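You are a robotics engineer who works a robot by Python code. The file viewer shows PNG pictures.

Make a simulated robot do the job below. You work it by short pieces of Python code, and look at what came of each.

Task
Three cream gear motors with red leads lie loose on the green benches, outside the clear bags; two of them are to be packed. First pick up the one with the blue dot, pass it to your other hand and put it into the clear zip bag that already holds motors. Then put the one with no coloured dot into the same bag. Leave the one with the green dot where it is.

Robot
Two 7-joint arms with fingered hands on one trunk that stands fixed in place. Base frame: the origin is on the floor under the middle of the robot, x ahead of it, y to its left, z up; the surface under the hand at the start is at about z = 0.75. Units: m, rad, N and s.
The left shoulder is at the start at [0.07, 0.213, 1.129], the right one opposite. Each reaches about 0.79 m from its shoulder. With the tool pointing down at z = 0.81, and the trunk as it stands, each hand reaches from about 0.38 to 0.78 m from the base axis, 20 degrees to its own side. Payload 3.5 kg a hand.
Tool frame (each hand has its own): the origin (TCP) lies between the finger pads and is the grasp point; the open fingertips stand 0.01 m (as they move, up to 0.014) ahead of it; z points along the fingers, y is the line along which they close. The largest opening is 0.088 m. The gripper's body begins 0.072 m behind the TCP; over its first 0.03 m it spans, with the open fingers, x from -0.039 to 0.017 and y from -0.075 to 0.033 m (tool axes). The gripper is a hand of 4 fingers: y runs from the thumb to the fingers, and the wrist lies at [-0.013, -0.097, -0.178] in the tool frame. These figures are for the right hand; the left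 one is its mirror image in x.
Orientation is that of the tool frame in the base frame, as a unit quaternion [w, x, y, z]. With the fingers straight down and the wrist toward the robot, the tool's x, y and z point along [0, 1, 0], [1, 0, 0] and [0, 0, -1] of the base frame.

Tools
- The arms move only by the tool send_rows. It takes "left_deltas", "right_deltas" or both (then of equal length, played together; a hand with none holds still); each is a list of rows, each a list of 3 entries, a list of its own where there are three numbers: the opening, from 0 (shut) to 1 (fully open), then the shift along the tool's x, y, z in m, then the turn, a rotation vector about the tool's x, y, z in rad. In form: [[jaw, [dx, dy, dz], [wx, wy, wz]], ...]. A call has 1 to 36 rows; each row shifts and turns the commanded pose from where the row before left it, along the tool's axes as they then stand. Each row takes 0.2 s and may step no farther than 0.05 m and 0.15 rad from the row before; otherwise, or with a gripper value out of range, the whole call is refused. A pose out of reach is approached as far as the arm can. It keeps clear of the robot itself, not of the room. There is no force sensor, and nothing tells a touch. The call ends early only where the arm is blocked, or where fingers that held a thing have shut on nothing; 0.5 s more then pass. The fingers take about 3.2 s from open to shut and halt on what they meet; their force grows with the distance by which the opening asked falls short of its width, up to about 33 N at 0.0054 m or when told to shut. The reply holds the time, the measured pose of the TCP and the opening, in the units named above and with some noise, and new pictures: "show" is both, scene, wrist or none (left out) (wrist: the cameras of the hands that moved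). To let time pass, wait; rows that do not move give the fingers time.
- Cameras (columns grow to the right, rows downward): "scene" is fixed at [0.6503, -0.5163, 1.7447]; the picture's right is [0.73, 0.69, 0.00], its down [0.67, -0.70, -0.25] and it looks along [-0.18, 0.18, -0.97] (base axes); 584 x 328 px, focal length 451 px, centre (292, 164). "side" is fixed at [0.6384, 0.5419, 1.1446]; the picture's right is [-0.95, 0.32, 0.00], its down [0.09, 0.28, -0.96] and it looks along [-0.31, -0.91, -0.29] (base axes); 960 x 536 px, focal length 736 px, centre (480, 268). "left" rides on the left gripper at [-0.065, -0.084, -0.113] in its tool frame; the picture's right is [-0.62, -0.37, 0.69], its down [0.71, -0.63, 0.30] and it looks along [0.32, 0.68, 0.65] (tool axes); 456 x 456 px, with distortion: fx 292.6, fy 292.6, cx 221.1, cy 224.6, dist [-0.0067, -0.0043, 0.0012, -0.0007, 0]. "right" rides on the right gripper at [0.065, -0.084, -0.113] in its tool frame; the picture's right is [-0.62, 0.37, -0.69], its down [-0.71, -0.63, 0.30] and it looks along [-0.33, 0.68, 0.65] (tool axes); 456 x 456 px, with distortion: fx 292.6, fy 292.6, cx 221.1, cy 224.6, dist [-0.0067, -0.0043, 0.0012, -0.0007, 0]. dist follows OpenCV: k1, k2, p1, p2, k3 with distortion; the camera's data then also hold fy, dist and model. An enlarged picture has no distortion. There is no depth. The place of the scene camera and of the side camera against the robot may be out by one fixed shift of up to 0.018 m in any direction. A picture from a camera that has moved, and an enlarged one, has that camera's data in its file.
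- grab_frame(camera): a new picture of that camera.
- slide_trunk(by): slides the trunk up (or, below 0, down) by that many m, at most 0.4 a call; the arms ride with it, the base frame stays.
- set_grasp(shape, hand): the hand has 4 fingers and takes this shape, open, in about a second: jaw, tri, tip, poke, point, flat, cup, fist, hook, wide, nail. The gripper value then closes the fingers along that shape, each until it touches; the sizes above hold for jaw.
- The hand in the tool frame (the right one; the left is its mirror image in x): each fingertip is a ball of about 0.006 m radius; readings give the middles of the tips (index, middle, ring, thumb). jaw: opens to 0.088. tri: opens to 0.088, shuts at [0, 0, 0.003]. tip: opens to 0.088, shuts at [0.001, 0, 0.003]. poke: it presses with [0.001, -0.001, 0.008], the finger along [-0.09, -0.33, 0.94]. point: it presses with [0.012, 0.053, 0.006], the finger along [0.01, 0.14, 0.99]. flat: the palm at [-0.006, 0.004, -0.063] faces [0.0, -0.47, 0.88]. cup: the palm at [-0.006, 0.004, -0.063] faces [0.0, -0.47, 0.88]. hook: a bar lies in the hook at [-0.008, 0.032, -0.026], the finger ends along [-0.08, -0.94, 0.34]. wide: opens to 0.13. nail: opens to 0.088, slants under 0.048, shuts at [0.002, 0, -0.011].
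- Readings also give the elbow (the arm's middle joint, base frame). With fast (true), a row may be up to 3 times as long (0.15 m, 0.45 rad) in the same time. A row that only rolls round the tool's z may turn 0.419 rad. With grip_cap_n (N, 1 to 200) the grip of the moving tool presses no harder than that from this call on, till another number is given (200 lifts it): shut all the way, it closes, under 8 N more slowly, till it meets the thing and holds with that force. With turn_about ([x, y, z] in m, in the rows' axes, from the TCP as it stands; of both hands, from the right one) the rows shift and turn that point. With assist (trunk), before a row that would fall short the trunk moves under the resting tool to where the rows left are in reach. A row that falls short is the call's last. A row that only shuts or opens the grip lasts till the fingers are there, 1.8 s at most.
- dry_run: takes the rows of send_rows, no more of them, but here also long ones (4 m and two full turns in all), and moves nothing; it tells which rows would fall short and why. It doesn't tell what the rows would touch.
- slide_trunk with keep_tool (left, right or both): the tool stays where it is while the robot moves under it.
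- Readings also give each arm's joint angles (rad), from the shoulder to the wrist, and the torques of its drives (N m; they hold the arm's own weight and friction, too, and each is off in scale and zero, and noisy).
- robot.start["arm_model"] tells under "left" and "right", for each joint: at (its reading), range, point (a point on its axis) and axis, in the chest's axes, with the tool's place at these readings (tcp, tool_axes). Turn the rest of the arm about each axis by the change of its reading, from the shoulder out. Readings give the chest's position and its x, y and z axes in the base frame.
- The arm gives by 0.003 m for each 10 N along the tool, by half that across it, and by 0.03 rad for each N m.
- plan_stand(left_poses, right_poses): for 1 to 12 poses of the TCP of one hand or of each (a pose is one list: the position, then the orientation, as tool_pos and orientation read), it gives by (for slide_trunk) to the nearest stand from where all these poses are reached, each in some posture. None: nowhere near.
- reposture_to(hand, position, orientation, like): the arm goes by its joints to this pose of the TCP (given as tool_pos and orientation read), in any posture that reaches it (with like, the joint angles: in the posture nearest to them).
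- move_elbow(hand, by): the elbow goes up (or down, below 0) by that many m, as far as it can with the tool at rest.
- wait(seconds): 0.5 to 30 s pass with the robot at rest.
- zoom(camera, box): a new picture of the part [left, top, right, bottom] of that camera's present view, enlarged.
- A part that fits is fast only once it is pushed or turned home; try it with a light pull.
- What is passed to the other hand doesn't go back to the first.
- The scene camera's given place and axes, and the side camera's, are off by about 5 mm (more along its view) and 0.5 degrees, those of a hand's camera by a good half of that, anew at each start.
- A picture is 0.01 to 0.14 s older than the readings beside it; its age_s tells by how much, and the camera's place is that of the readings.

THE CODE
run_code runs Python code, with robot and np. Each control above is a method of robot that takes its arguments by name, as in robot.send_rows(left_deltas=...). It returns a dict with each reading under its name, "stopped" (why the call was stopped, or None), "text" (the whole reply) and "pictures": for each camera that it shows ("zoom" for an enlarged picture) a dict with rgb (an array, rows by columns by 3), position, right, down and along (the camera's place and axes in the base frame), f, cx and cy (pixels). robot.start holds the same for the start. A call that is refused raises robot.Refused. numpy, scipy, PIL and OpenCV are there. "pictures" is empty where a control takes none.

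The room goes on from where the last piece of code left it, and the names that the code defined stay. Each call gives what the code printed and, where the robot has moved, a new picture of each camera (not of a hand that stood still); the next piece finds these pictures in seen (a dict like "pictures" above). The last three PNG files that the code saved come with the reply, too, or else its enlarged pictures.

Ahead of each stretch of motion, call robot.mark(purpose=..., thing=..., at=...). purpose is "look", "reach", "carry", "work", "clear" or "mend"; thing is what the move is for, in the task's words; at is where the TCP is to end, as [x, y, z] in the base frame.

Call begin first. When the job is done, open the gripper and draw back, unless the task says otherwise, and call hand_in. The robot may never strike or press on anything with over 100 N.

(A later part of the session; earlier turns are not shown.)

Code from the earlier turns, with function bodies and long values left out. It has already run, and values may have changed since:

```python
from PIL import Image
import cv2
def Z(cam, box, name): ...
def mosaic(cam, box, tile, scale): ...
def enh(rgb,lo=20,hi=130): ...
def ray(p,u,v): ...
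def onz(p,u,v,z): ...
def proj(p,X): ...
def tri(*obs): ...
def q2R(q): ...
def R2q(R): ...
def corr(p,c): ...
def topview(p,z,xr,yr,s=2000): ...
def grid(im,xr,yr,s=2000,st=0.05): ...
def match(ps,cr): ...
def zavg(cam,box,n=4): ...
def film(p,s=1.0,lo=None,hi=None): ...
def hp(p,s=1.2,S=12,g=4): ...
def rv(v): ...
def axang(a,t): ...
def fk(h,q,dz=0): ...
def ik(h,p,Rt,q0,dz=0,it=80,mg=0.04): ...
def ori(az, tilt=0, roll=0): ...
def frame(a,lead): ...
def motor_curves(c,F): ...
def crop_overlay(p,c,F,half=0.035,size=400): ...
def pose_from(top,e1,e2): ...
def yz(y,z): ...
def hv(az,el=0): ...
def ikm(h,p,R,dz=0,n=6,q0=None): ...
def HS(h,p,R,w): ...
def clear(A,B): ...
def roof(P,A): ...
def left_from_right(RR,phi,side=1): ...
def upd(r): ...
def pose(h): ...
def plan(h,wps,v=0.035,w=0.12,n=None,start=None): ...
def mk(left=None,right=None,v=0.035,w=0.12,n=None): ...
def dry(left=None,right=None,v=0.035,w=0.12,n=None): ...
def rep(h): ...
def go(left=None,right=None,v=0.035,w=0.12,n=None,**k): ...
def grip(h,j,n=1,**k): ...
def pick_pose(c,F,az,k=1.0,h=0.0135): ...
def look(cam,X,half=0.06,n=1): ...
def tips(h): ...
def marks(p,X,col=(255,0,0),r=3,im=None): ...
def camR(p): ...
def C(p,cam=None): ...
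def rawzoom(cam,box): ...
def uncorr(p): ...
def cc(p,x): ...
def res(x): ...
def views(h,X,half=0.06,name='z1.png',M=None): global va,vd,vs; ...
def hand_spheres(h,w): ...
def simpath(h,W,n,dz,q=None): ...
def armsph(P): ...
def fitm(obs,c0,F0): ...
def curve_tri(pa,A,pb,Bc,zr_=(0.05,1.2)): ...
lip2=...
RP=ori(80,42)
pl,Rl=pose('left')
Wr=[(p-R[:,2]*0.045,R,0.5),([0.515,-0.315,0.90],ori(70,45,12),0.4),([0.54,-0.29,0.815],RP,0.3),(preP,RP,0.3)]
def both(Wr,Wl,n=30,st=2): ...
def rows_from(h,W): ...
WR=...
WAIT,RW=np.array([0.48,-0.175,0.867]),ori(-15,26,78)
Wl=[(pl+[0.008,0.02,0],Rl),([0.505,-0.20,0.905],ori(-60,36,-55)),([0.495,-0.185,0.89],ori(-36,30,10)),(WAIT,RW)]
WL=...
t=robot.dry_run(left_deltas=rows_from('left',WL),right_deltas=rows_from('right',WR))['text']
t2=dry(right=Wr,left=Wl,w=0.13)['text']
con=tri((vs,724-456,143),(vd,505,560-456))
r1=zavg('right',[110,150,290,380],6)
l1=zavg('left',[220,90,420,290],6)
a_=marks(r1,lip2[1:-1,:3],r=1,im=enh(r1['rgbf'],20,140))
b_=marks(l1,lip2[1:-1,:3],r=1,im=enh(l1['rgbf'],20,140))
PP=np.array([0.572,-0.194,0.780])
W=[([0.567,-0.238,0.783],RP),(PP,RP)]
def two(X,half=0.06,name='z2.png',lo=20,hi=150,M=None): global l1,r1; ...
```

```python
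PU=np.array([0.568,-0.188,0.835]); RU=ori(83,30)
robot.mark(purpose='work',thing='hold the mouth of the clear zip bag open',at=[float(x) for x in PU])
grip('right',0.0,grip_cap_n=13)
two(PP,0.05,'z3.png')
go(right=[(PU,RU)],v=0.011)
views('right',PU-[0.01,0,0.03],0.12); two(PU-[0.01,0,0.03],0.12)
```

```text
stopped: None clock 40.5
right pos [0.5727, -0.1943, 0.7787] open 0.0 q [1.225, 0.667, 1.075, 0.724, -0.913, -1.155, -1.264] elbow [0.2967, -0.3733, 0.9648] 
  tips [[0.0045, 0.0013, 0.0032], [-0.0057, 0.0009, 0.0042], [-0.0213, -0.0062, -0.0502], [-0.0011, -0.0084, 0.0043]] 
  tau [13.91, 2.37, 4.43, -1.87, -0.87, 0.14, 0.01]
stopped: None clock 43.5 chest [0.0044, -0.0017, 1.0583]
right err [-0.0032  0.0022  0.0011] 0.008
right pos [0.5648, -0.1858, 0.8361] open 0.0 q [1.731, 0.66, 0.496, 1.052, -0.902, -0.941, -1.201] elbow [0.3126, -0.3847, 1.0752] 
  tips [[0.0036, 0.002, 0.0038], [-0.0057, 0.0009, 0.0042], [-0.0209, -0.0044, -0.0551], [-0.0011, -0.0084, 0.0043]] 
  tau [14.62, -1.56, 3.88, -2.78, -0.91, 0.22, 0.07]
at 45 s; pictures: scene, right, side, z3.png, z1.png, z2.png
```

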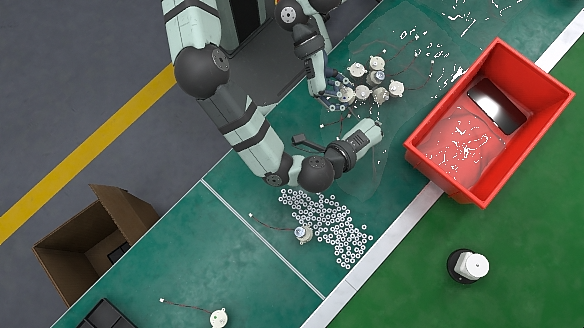

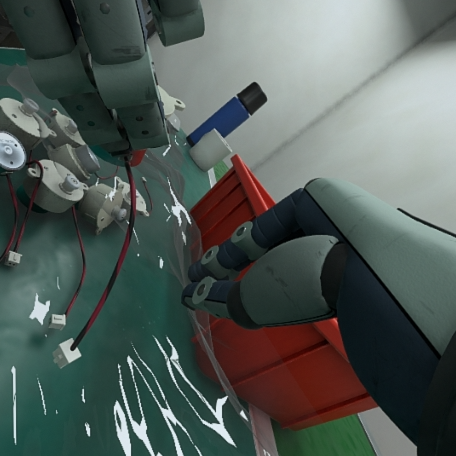

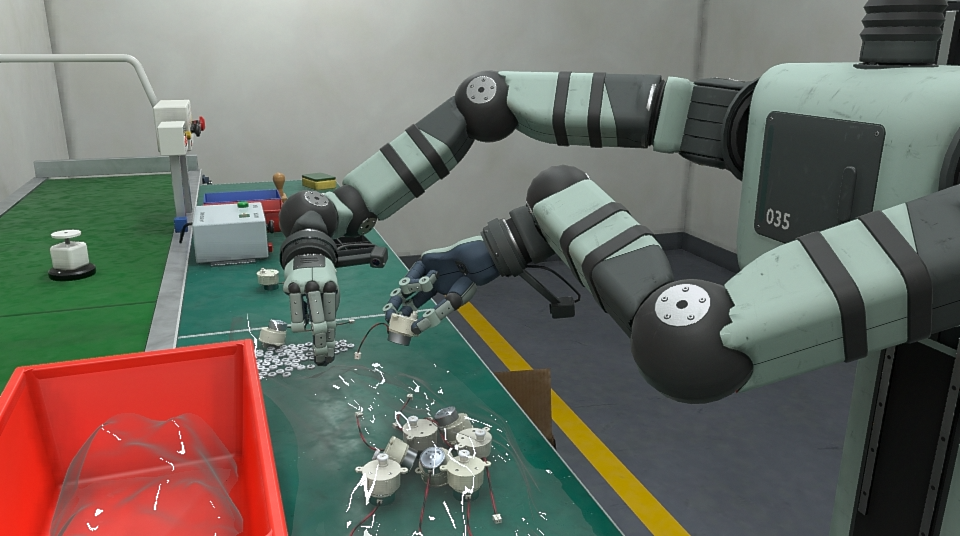

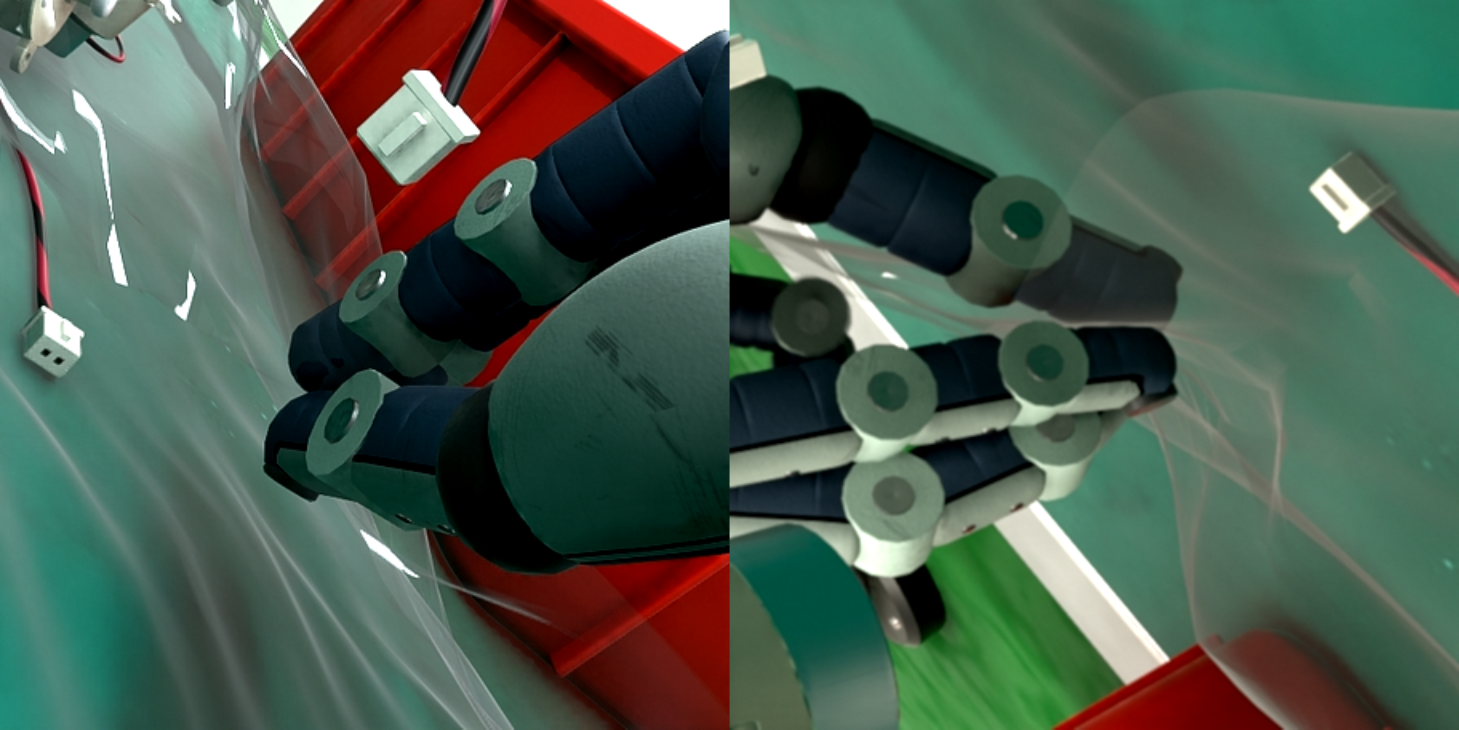

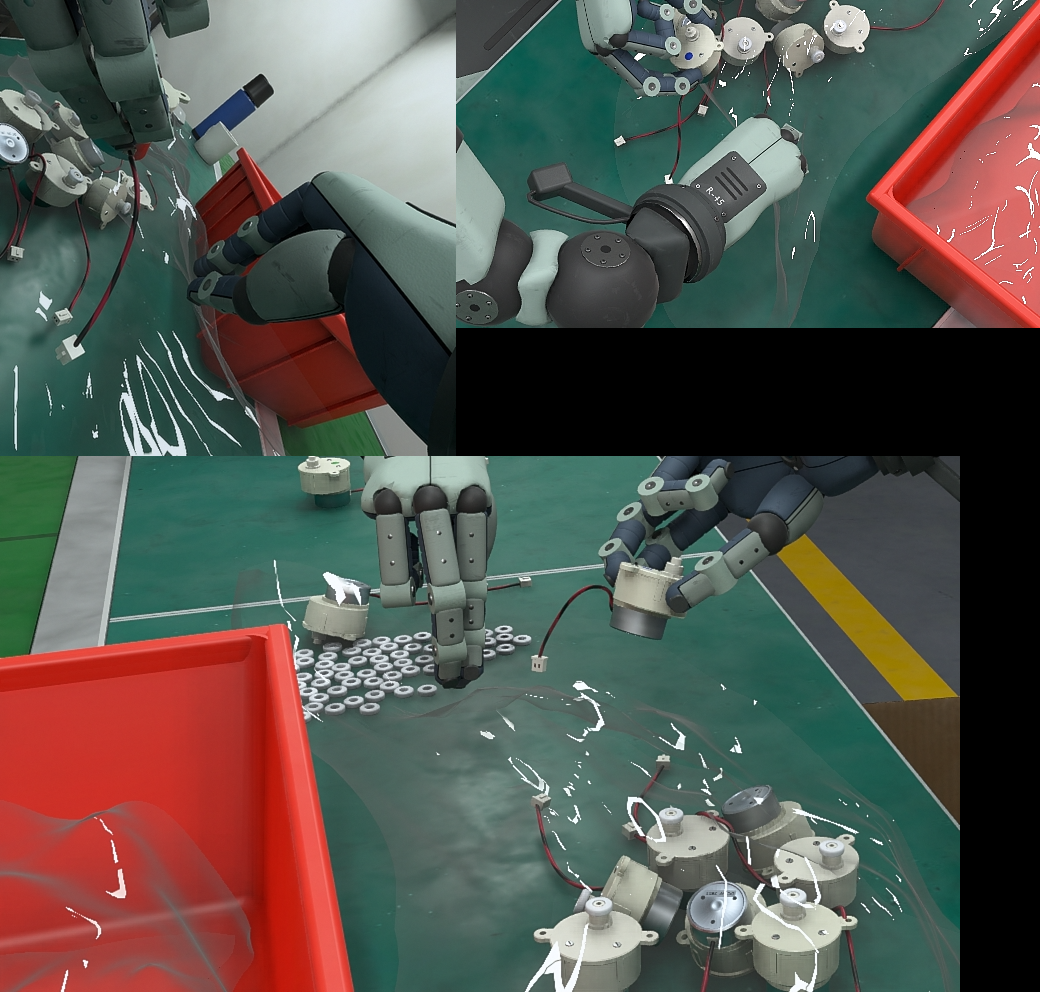

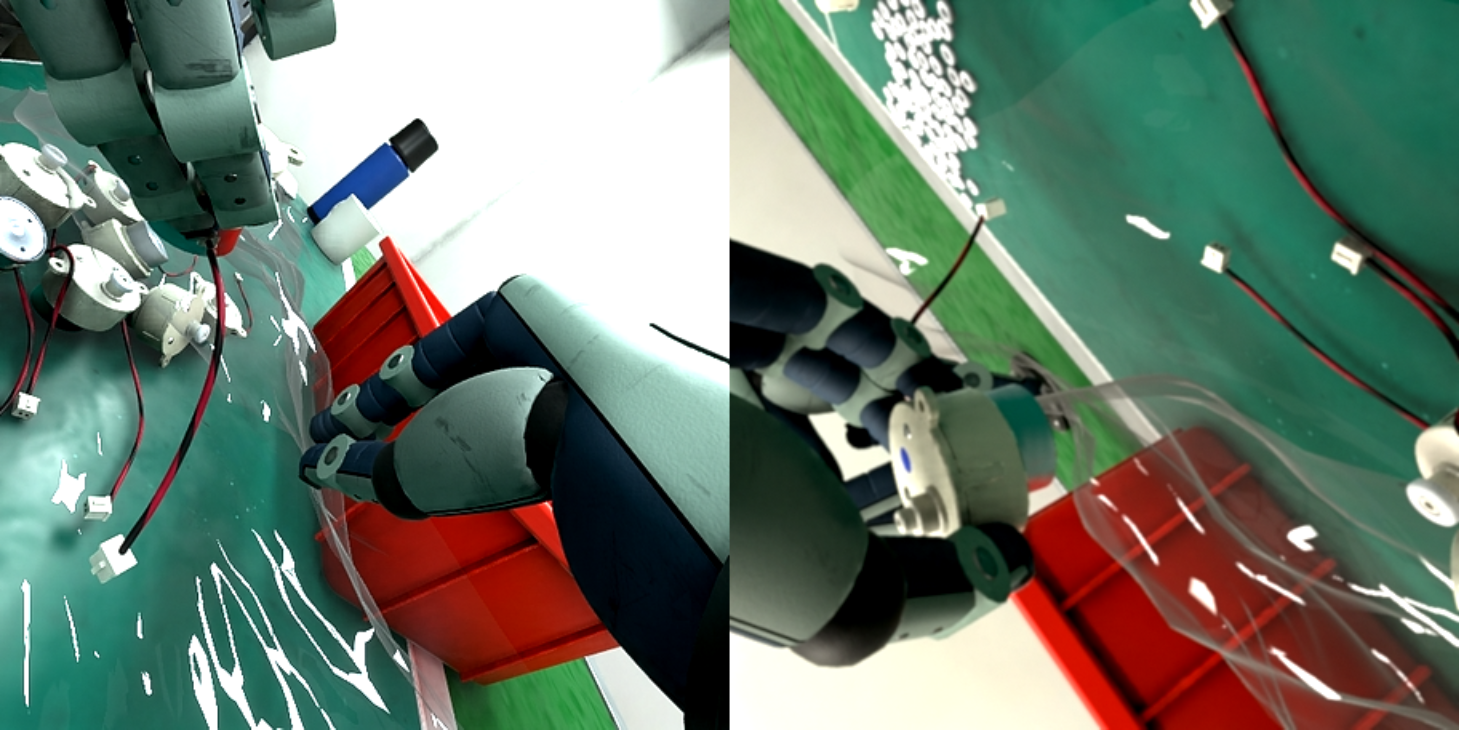

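```python
def bagviews(n=6):
    global bs,bd,br,bl
    bs=mosaic('scene',[305,40,435,215],(130,73),5); bs['cam']='scene'; bs=C(bs)
    r=cv2.GaussianBlur(bs['rgb'].astype(np.float32),(0,0),1.0)
    Image.fromarray(np.hstack([bs['rgb'],np.dstack([enh(r[...,0]-0.3*r[...,1],0,50)]*3)])).save('z1.png')
    bd=zavg('side',[225,290,565,480],n)
    r=cv2.GaussianBlur(bd['rgbf'],(0,0),0.8)
    Image.fromarray(np.vstack([bd['rgb'],np.dstack([enh(r[...,0]-0.45*r[...,1],-15,50)]*3)])).save('z2.png')
    br=zavg('right',[0,76,380,456],n); bl=zavg('left',[126,60,456,390],n)
    a=np.hstack([br['rgbf'],bl['rgbf']]); r=cv2.GaussianBlur(a,(0,0),0.6)
    Image.fromarray(cv2.resize(np.vstack([enh(a,10,170),np.dstack([enh(r[...,0]-0.45*r[...,1],-18,30)]*3)]),None,fx=1.5,fy=1.5)).save('z3.png')
bagviews()
```

```text
at 47 s; pictures: z1.png, z2.png, z3.png
```

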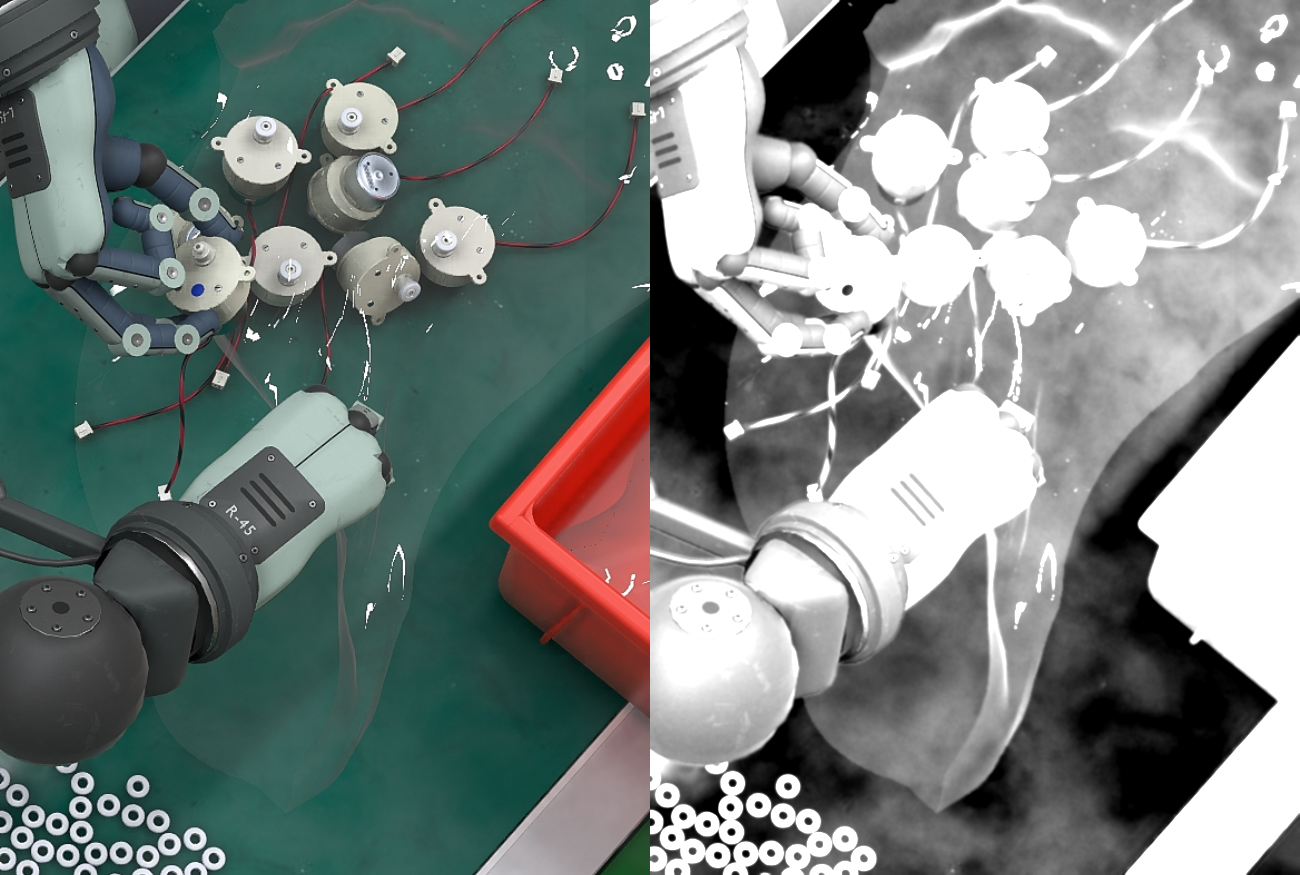

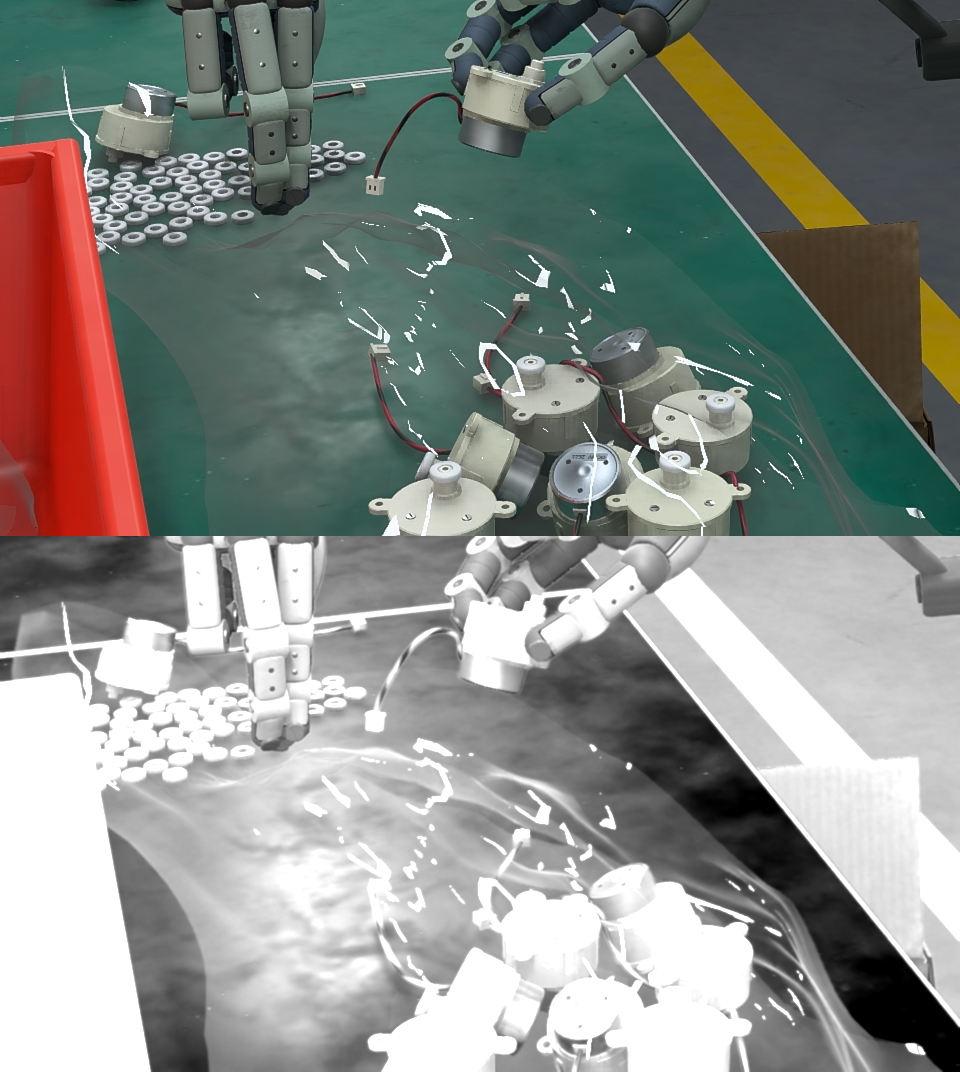

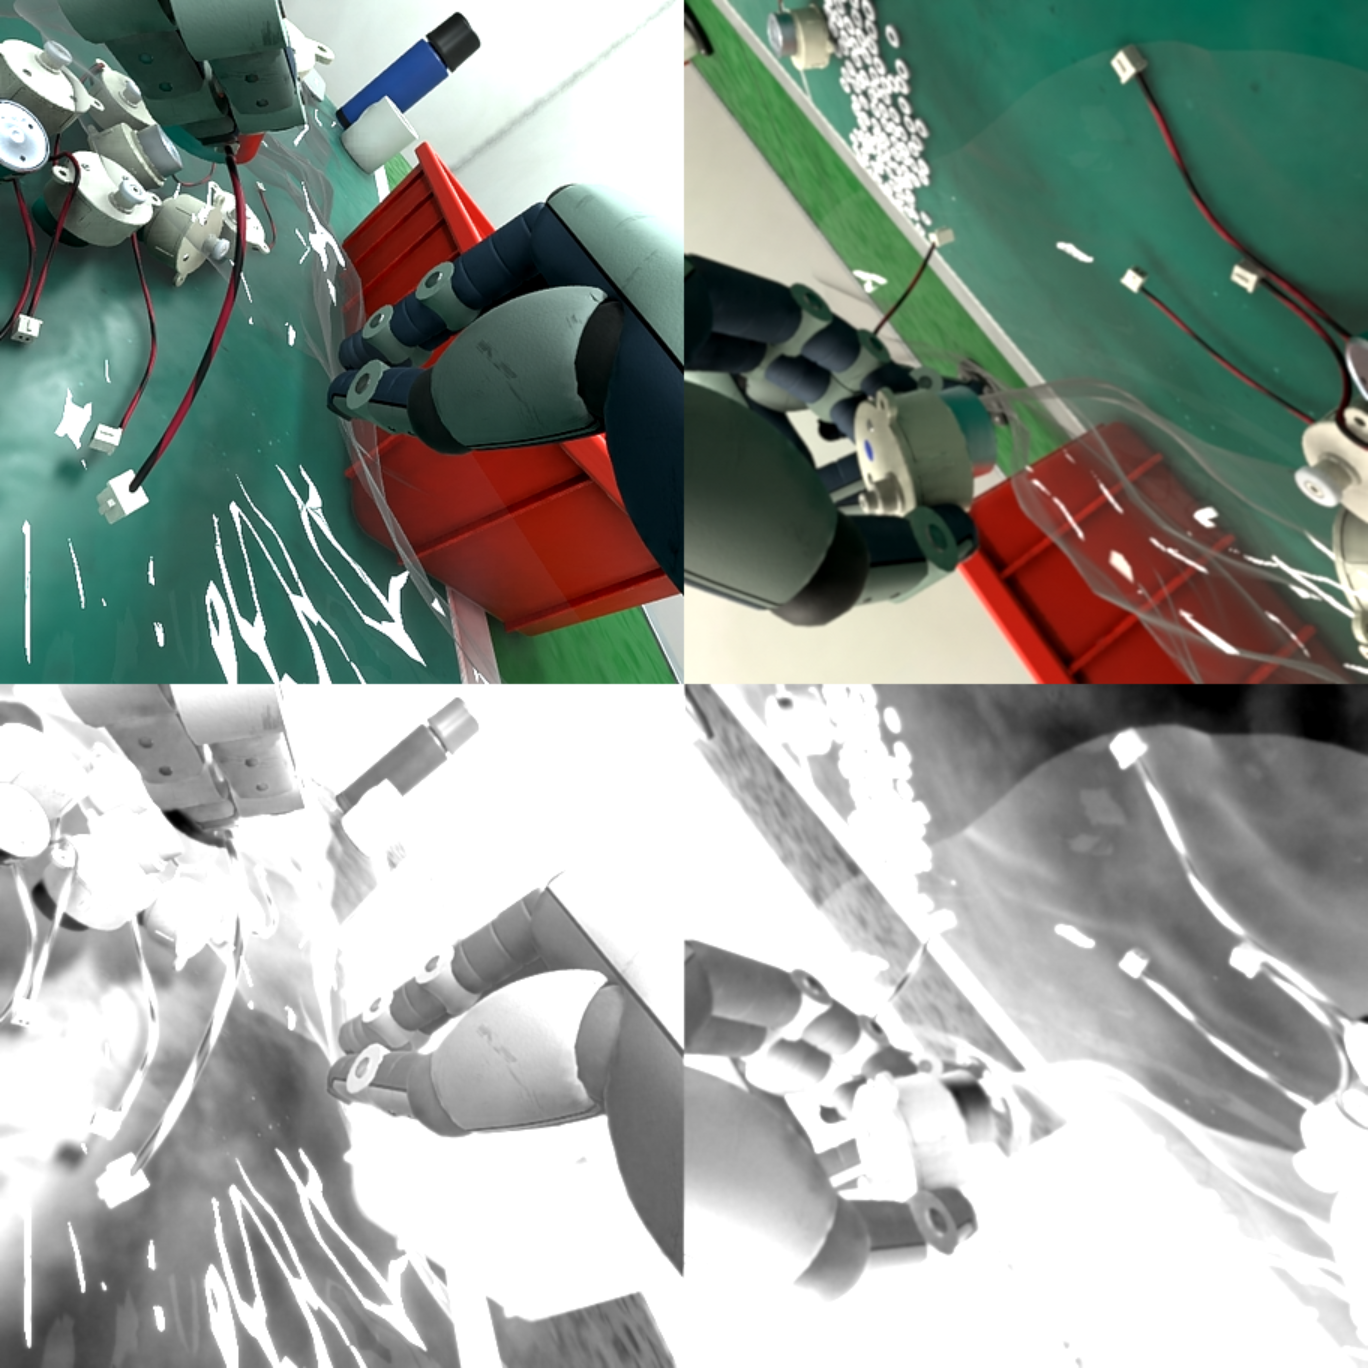

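```python
print('con1',tri((br,106/1.5,438/1.5),(bl,(1133-684)/1.5,279/1.5),(bd,380,350)))
print('con2',tri((bs,83,430),(bl,(1128-684)/1.5,63/1.5),(bd,521,300)))
print('con4',tri((bs,220,378),(bl,(1246-684)/1.5,277/1.5),(br,27/1.5,328/1.5)))
print('corner',tri((bs,290,810),(bd,25,80)))
print('m1',tri((bs,446,240),(bd,446,468)),'m5',tri((bs,290,269),(bd,531,361)),'m3',tri((bs,350,117),(bd,675,458)))
sil=[(480,160),(530,185),(595,210),(630,230),(690,290),(760,345),(800,395)]
lc=[((u-684)/1.5,v/1.5) for u,v in [(1040,385),(1080,377),(1130,395),(1190,430),(1250,455),(1300,465)]]
print(curve_tri(bl,lc,bd,sil,(0.05,0.4)))
print(curve_tri(bl,lc,br,np.array([(150,200),(190,235),(250,300),(310,360),(330,390)])/1.5,(0.05,0.4)))
print('seam',curve_tri(bs,[(650,295),(560,360),(480,430),(430,510),(410,600),(385,690),(345,770)],bd,[(205,536),(207,450),(195,390),(160,330),(110,290),(20,200),(15,130),(25,80)],(0.85,1.3)))
print('lower lip',curve_tri(bs,[(78,400),(78,480),(90,525),(155,705),(180,750),(240,785)],bl,[((u-684)/1.5,(v-684)/1.5) for u,v in [(1368,755),(1290,735),(1210,733),(1170,724),(1090,740),(1030,772),(970,825),(900,862),(850,885),(815,935),(800,960)]],(0.85,1.3)))
q=zavg('scene',[315,95,385,140],8)
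q2=zavg('side',[330,335,510,435],8)
Image.fromarray(np.vstack([cv2.resize(film(q,0.8,-12,22),(960,539)),film(q2,1,-15,35)])).save('z1.png')
```

```text
con1 (array([ 0.5318, -0.1892,  0.7607]), [0.0008, 0.0008, 0.0001])
con2 (array([ 0.4662, -0.2255,  0.7543]), [0.0009, 0.001, 0.0007])
con4 (array([ 0.4961, -0.163 ,  0.7545]), [0.0018, 0.0009, 0.0016])
corner (array([ 0.6552, -0.314 ,  0.8419]), [0.0008, 0.0008])
m1 (array([ 0.5329, -0.0508,  0.7893]), [0.0, 0.0]) m5 (array([ 0.4897, -0.1113,  0.7894]), [0.0, 0.0]) m3 (array([ 0.4599, -0.0338,  0.7891]), [0.0002, 0.0002])
[[ 0.4719 -0.1696  0.8296  0.2661]
 [ 0.4602 -0.1644  0.8248  0.1416]
 [ 0.4513 -0.1548  0.8224  0.3518]
 [ 0.4446 -0.1433  0.8208  0.336 ]
 [ 0.4405 -0.1346  0.8175  0.2649]
 [ 0.4368 -0.1294  0.814   0.3936]]
[[ 0.5031 -0.1736  0.8207  0.1496]
 [ 0.4915 -0.1676  0.8139  8.2126]
 [ 0.492  -0.1561  0.8064 10.1132]
 [ 0.4933 -0.1401  0.7999  5.0157]
 [ 0.4937 -0.1267  0.7923  5.5531]
 [ 0.4937 -0.118   0.7843 10.6823]]
seam [[ 0.6219 -0.0448  0.8599  0.0678]
 [ 0.6109 -0.0766  0.8233  0.0941]
 [ 0.6036 -0.1065  0.7774  2.5502]
 [ 0.6124 -0.1576  0.7935  0.2035]
 [ 0.6331 -0.1984  0.8018  0.428 ]
 [ 0.6515 -0.2391  0.8097  0.3326]
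 [ 0.6618 -0.2763  0.8048  4.3702]]
lower lip [[ 0.4713 -0.2408  0.8387  0.2686]
 [ 0.4815 -0.2451  0.7569  0.0552]
 [ 0.5006 -0.2579  0.7584  0.2143]
 [ 0.5808 -0.3042  0.7739  0.1012]
 [ 0.6049 -0.321   0.817   0.1983]
 [ 0.6343 -0.3216  0.8482  0.1229]]
at 47 s; pictures: z1.png
```

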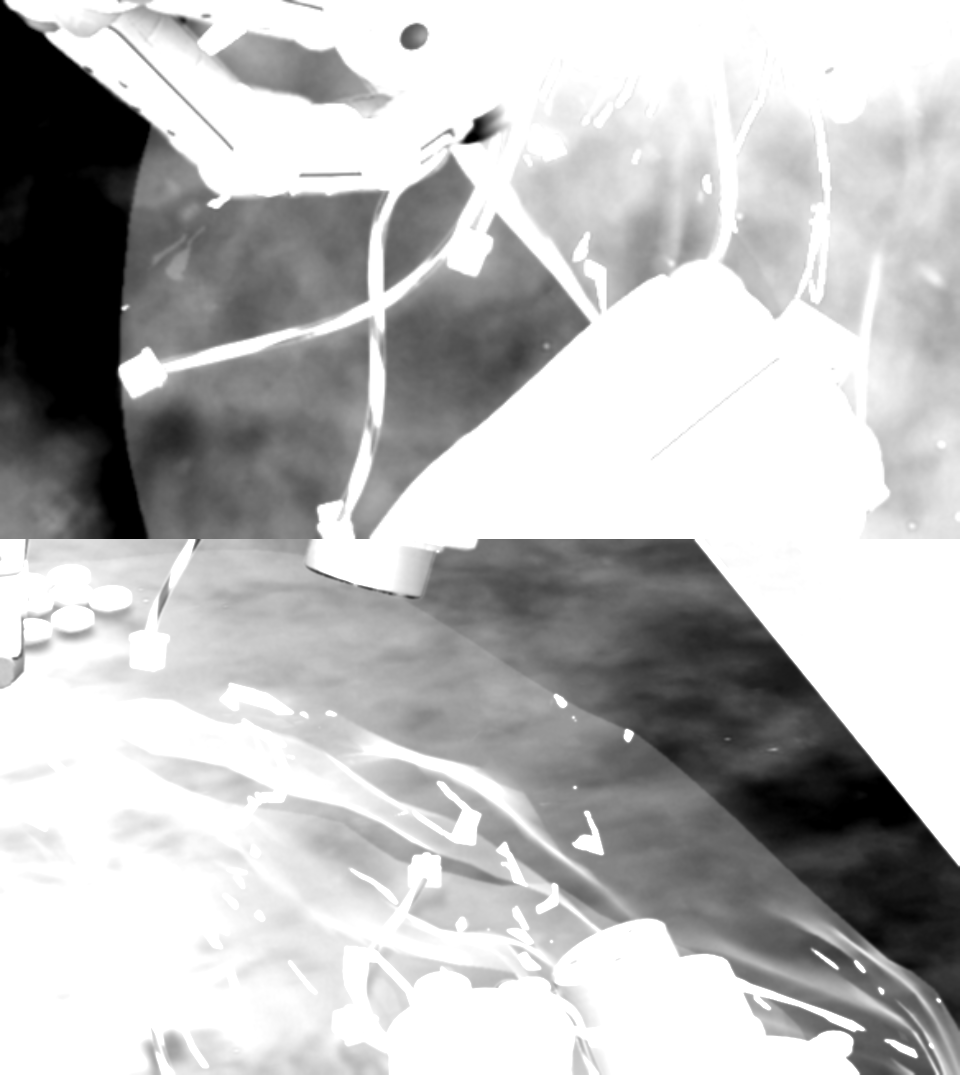

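```python
q3=zavg('right',[40,110,240,310],8); q4=zavg('left',[220,170,456,406],8)
a=np.hstack([q3['rgbf'],q4['rgbf']]); r=cv2.GaussianBlur(a,(0,0),0.7)
ratio=(r[...,0]+5)/(r[...,1]+5)
Image.fromarray(cv2.resize(np.vstack([enh(a,10,140),np.dstack([enh(ratio,0.4,1.05)]*3)]),None,fx=1.6,fy=1.6)).save('z1.png')
print(curve_tri(bs,[(215,330),(245,368),(275,405)],bd,[(300,130),(430,135),(480,150),(530,168),(595,210),(630,230),(690,290)],(0.85,1.3)))
print(curve_tri(bs,[(215,330),(245,368),(275,405)],bd,[(300,215),(400,225),(480,238),(560,265),(620,320)],(0.85,1.3)))
pl,Rl=pose('left'); p,R=pose('right'); print(tips('left'),tips('right'))
print('glint',tri((q,216*584/960,203*584/960),(q2,560,701-539)),tri((q,216*584/960,203*584/960),(q2,628,735-539)),tri((q,595*584/960,275*584/960),(q2,245,695-539)))
```

```text
[[ 0.4943 -0.1784  0.8452  0.2812]
 [ 0.5162 -0.1849  0.8511  0.5105]
 [ 0.5369 -0.1894  0.853   0.7445]]
[[ 0.4881 -0.1654  0.8103  0.3913]
 [ 0.5108 -0.172   0.8163  0.3621]
 [ 0.5326 -0.1775  0.8205  0.4722]]
[[ 0.4846 -0.1905  0.8571]
 [ 0.4911 -0.187   0.8692]
 [ 0.4445 -0.191   0.9113]
 [ 0.4718 -0.1529  0.8684]] [[ 0.5617 -0.1818  0.8338]
 [ 0.5708 -0.1837  0.8329]
 [ 0.5819 -0.2192  0.8818]
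 [ 0.5652 -0.1911  0.8282]]
glint (array([ 0.4523, -0.201 ,  0.7999]), [0.0102, 0.0102]) (array([ 0.4446, -0.1965,  0.791 ]), [0.0162, 0.0162]) (array([ 0.5211, -0.1732,  0.8245]), [0.0067, 0.0067])
at 47 s; pictures: z1.png
```

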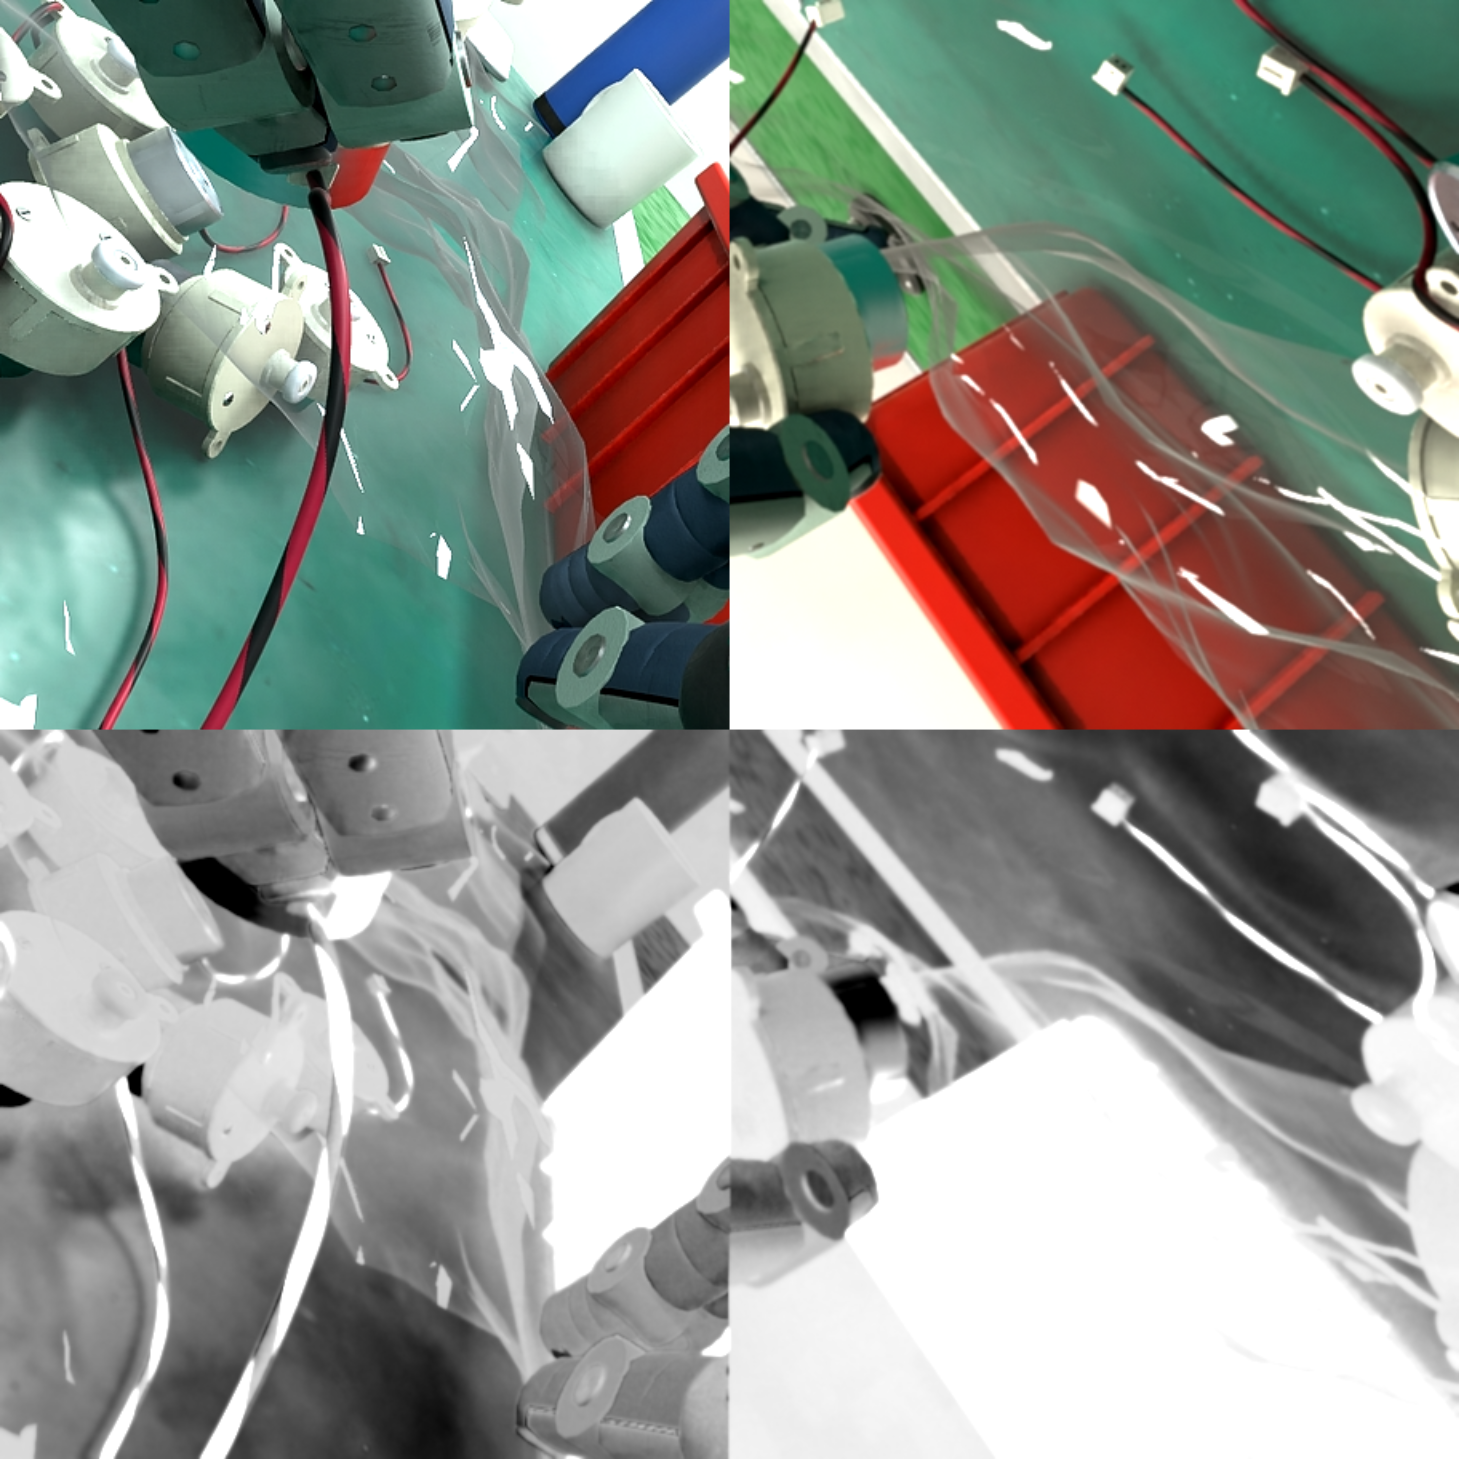

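```python
top_l=[((u-730)/1.6,v/1.6) for u,v in [(915,280),(928,370),(955,430),(1000,475),(1050,540),(1120,580),(1170,645),(1240,729)]]
sil2=[(u,v-539) for u,v in [(100,548),(200,548),(305,556),(420,600),(490,650),(560,700),(630,735),(700,790),(790,870),(880,950),(940,995)]]
e1=curve_tri(q4,top_l,q2,sil2,(0.05,0.4)); print(e1)
e2=np.array([[0.4943,-0.1784,0.8452],[0.5162,-0.1849,0.8511],[0.5369,-0.1894,0.853]])
ims=[]
for v_ in (q3,q4):
    r=cv2.GaussianBlur(v_['rgbf'],(0,0),0.7); im=np.dstack([enh((r[...,0]+5)/(r[...,1]+5),0.5,1.0)]*3)
    ims.append(marks(v_,e2,(0,0,255),2,marks(v_,e1[:,:3],r=2,im=im)))
qs=zavg('scene',[315,65,395,135],8); r=cv2.GaussianBlur(qs['rgbf'],(0,0),0.7); im=np.dstack([enh((r[...,0]+5)/(r[...,1]+5),0.3,0.9)]*3)
im=cv2.resize(marks(qs,e2,(0,0,255),2,marks(qs,e1[:,:3],r=2,im=im)),(912,512))
Image.fromarray(cv2.resize(np.vstack([np.hstack(ims),im]),None,fx=1.4,fy=1.4)).save('z1.png')
q5=zavg('side',[290,320,470,420],10); r=cv2.GaussianBlur(q5['rgbf'],(0,0),1.0)
Image.fromarray(np.vstack([q5['rgb'],np.dstack([enh((r[...,0]+5)/(r[...,1]+5),0.5,0.9)]*3)])).save('z2.png')
```

```text
[[ 0.4771 -0.1695  0.8407  0.6071]
 [ 0.4811 -0.1569  0.8475  0.6775]
 [ 0.4812 -0.1469  0.8499  0.6726]
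 [ 0.4778 -0.138   0.8489  0.4144]
 [ 0.4753 -0.1271  0.8492  0.3597]
 [ 0.4694 -0.1189  0.8456  0.5248]
 [ 0.4674 -0.1099  0.846   0.3257]
 [ 0.4633 -0.0995  0.8462  0.928 ]]
at 47 s; pictures: z1.png, z2.png
```

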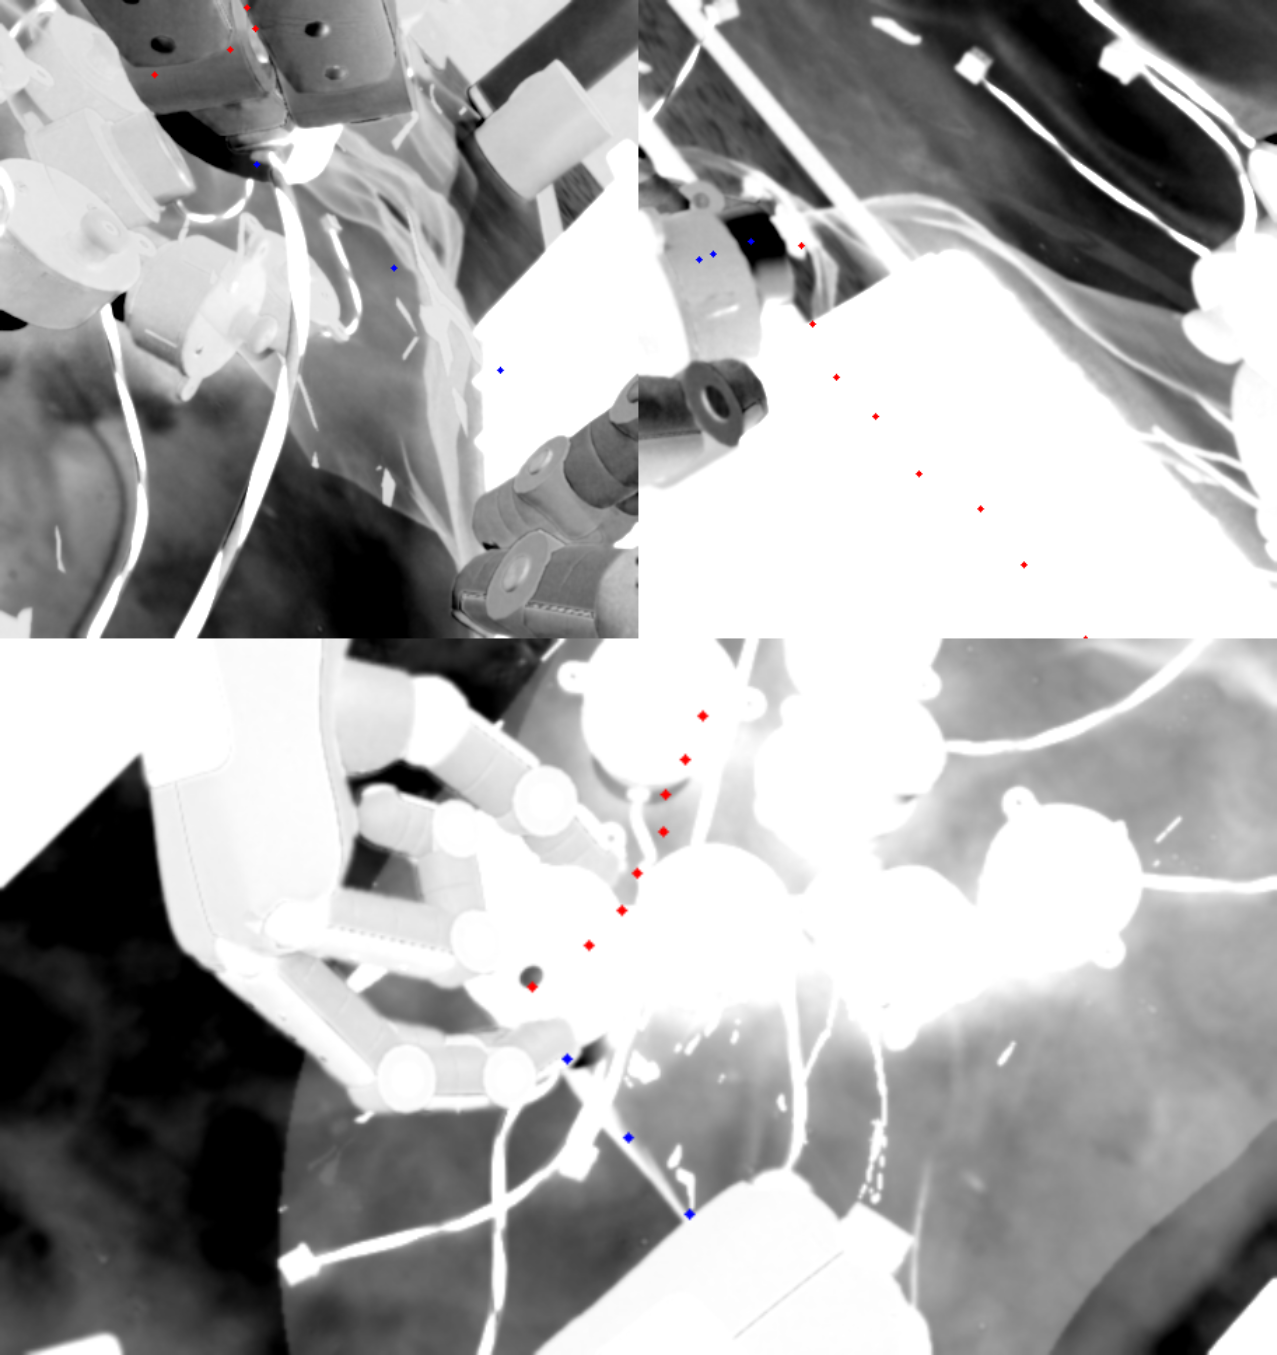

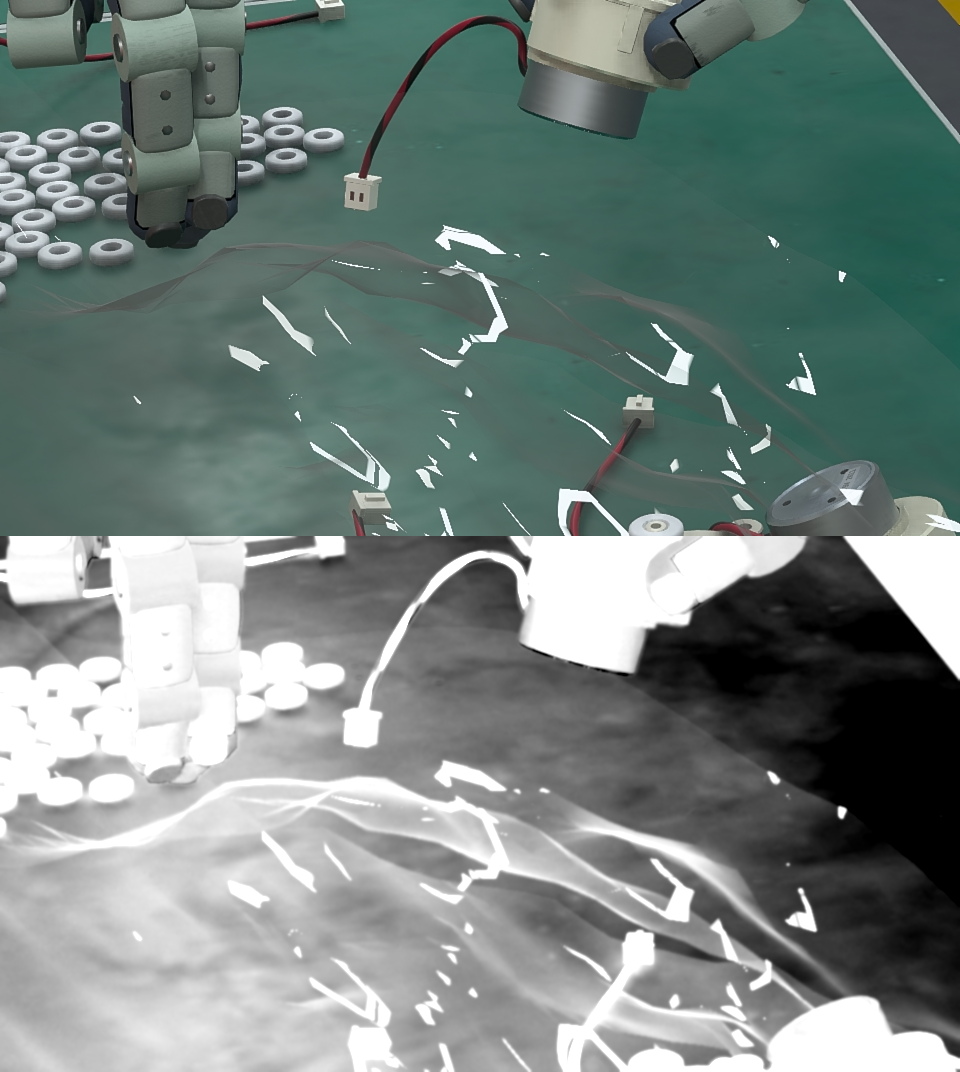

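```python
edge_r=[(u/1.6,v/1.6) for u,v in [(10,130),(100,225),(170,290),(225,350),(290,425),(355,530),(440,578),(515,625)]]
sil3=[(u,v-536) for u,v in [(240,650),(330,630),(430,628),(520,637),(635,675),(700,720),(773,776),(842,812),(900,865),(955,920)]]
e3=curve_tri(q3,edge_r,q5,sil3,(0.04,0.4)); print(e3)
ims=[]
q6=zavg('left',[150,60,456,366],8); q7=zavg('right',[0,40,300,340],8)
for v_ in (q7,q6):
    r=cv2.GaussianBlur(v_['rgbf'],(0,0),0.7); im=np.dstack([enh((r[...,0]+5)/(r[...,1]+5),0.35,1.0)]*3)
    ims.append(marks(v_,e3[:,:3],r=2,im=im))
r=cv2.GaussianBlur(qs['rgbf'],(0,0),0.7); im=np.dstack([enh((r[...,0]+5)/(r[...,1]+5),0.4,0.7)]*3)
im=cv2.resize(marks(qs,e3[:,:3],r=1,im=im),(912,512))
Image.fromarray(cv2.resize(np.vstack([np.hstack(ims),im]),None,fx=1.4,fy=1.4)).save('z1.png')
```

```text
[[ 0.4704 -0.1889  0.8312  0.4616]
 [ 0.4832 -0.1994  0.8354  0.7379]
 [ 0.4919 -0.205   0.838   1.2044]
 [ 0.4993 -0.2084  0.8388  0.7721]
 [ 0.5084 -0.2125  0.8395  0.977 ]
 [ 0.5193 -0.2186  0.8387  0.6001]
 [ 0.5297 -0.2177  0.8402  0.2867]
 [ 0.5411 -0.2153  0.8404  0.527 ]]
at 47 s; pictures: z1.png
```

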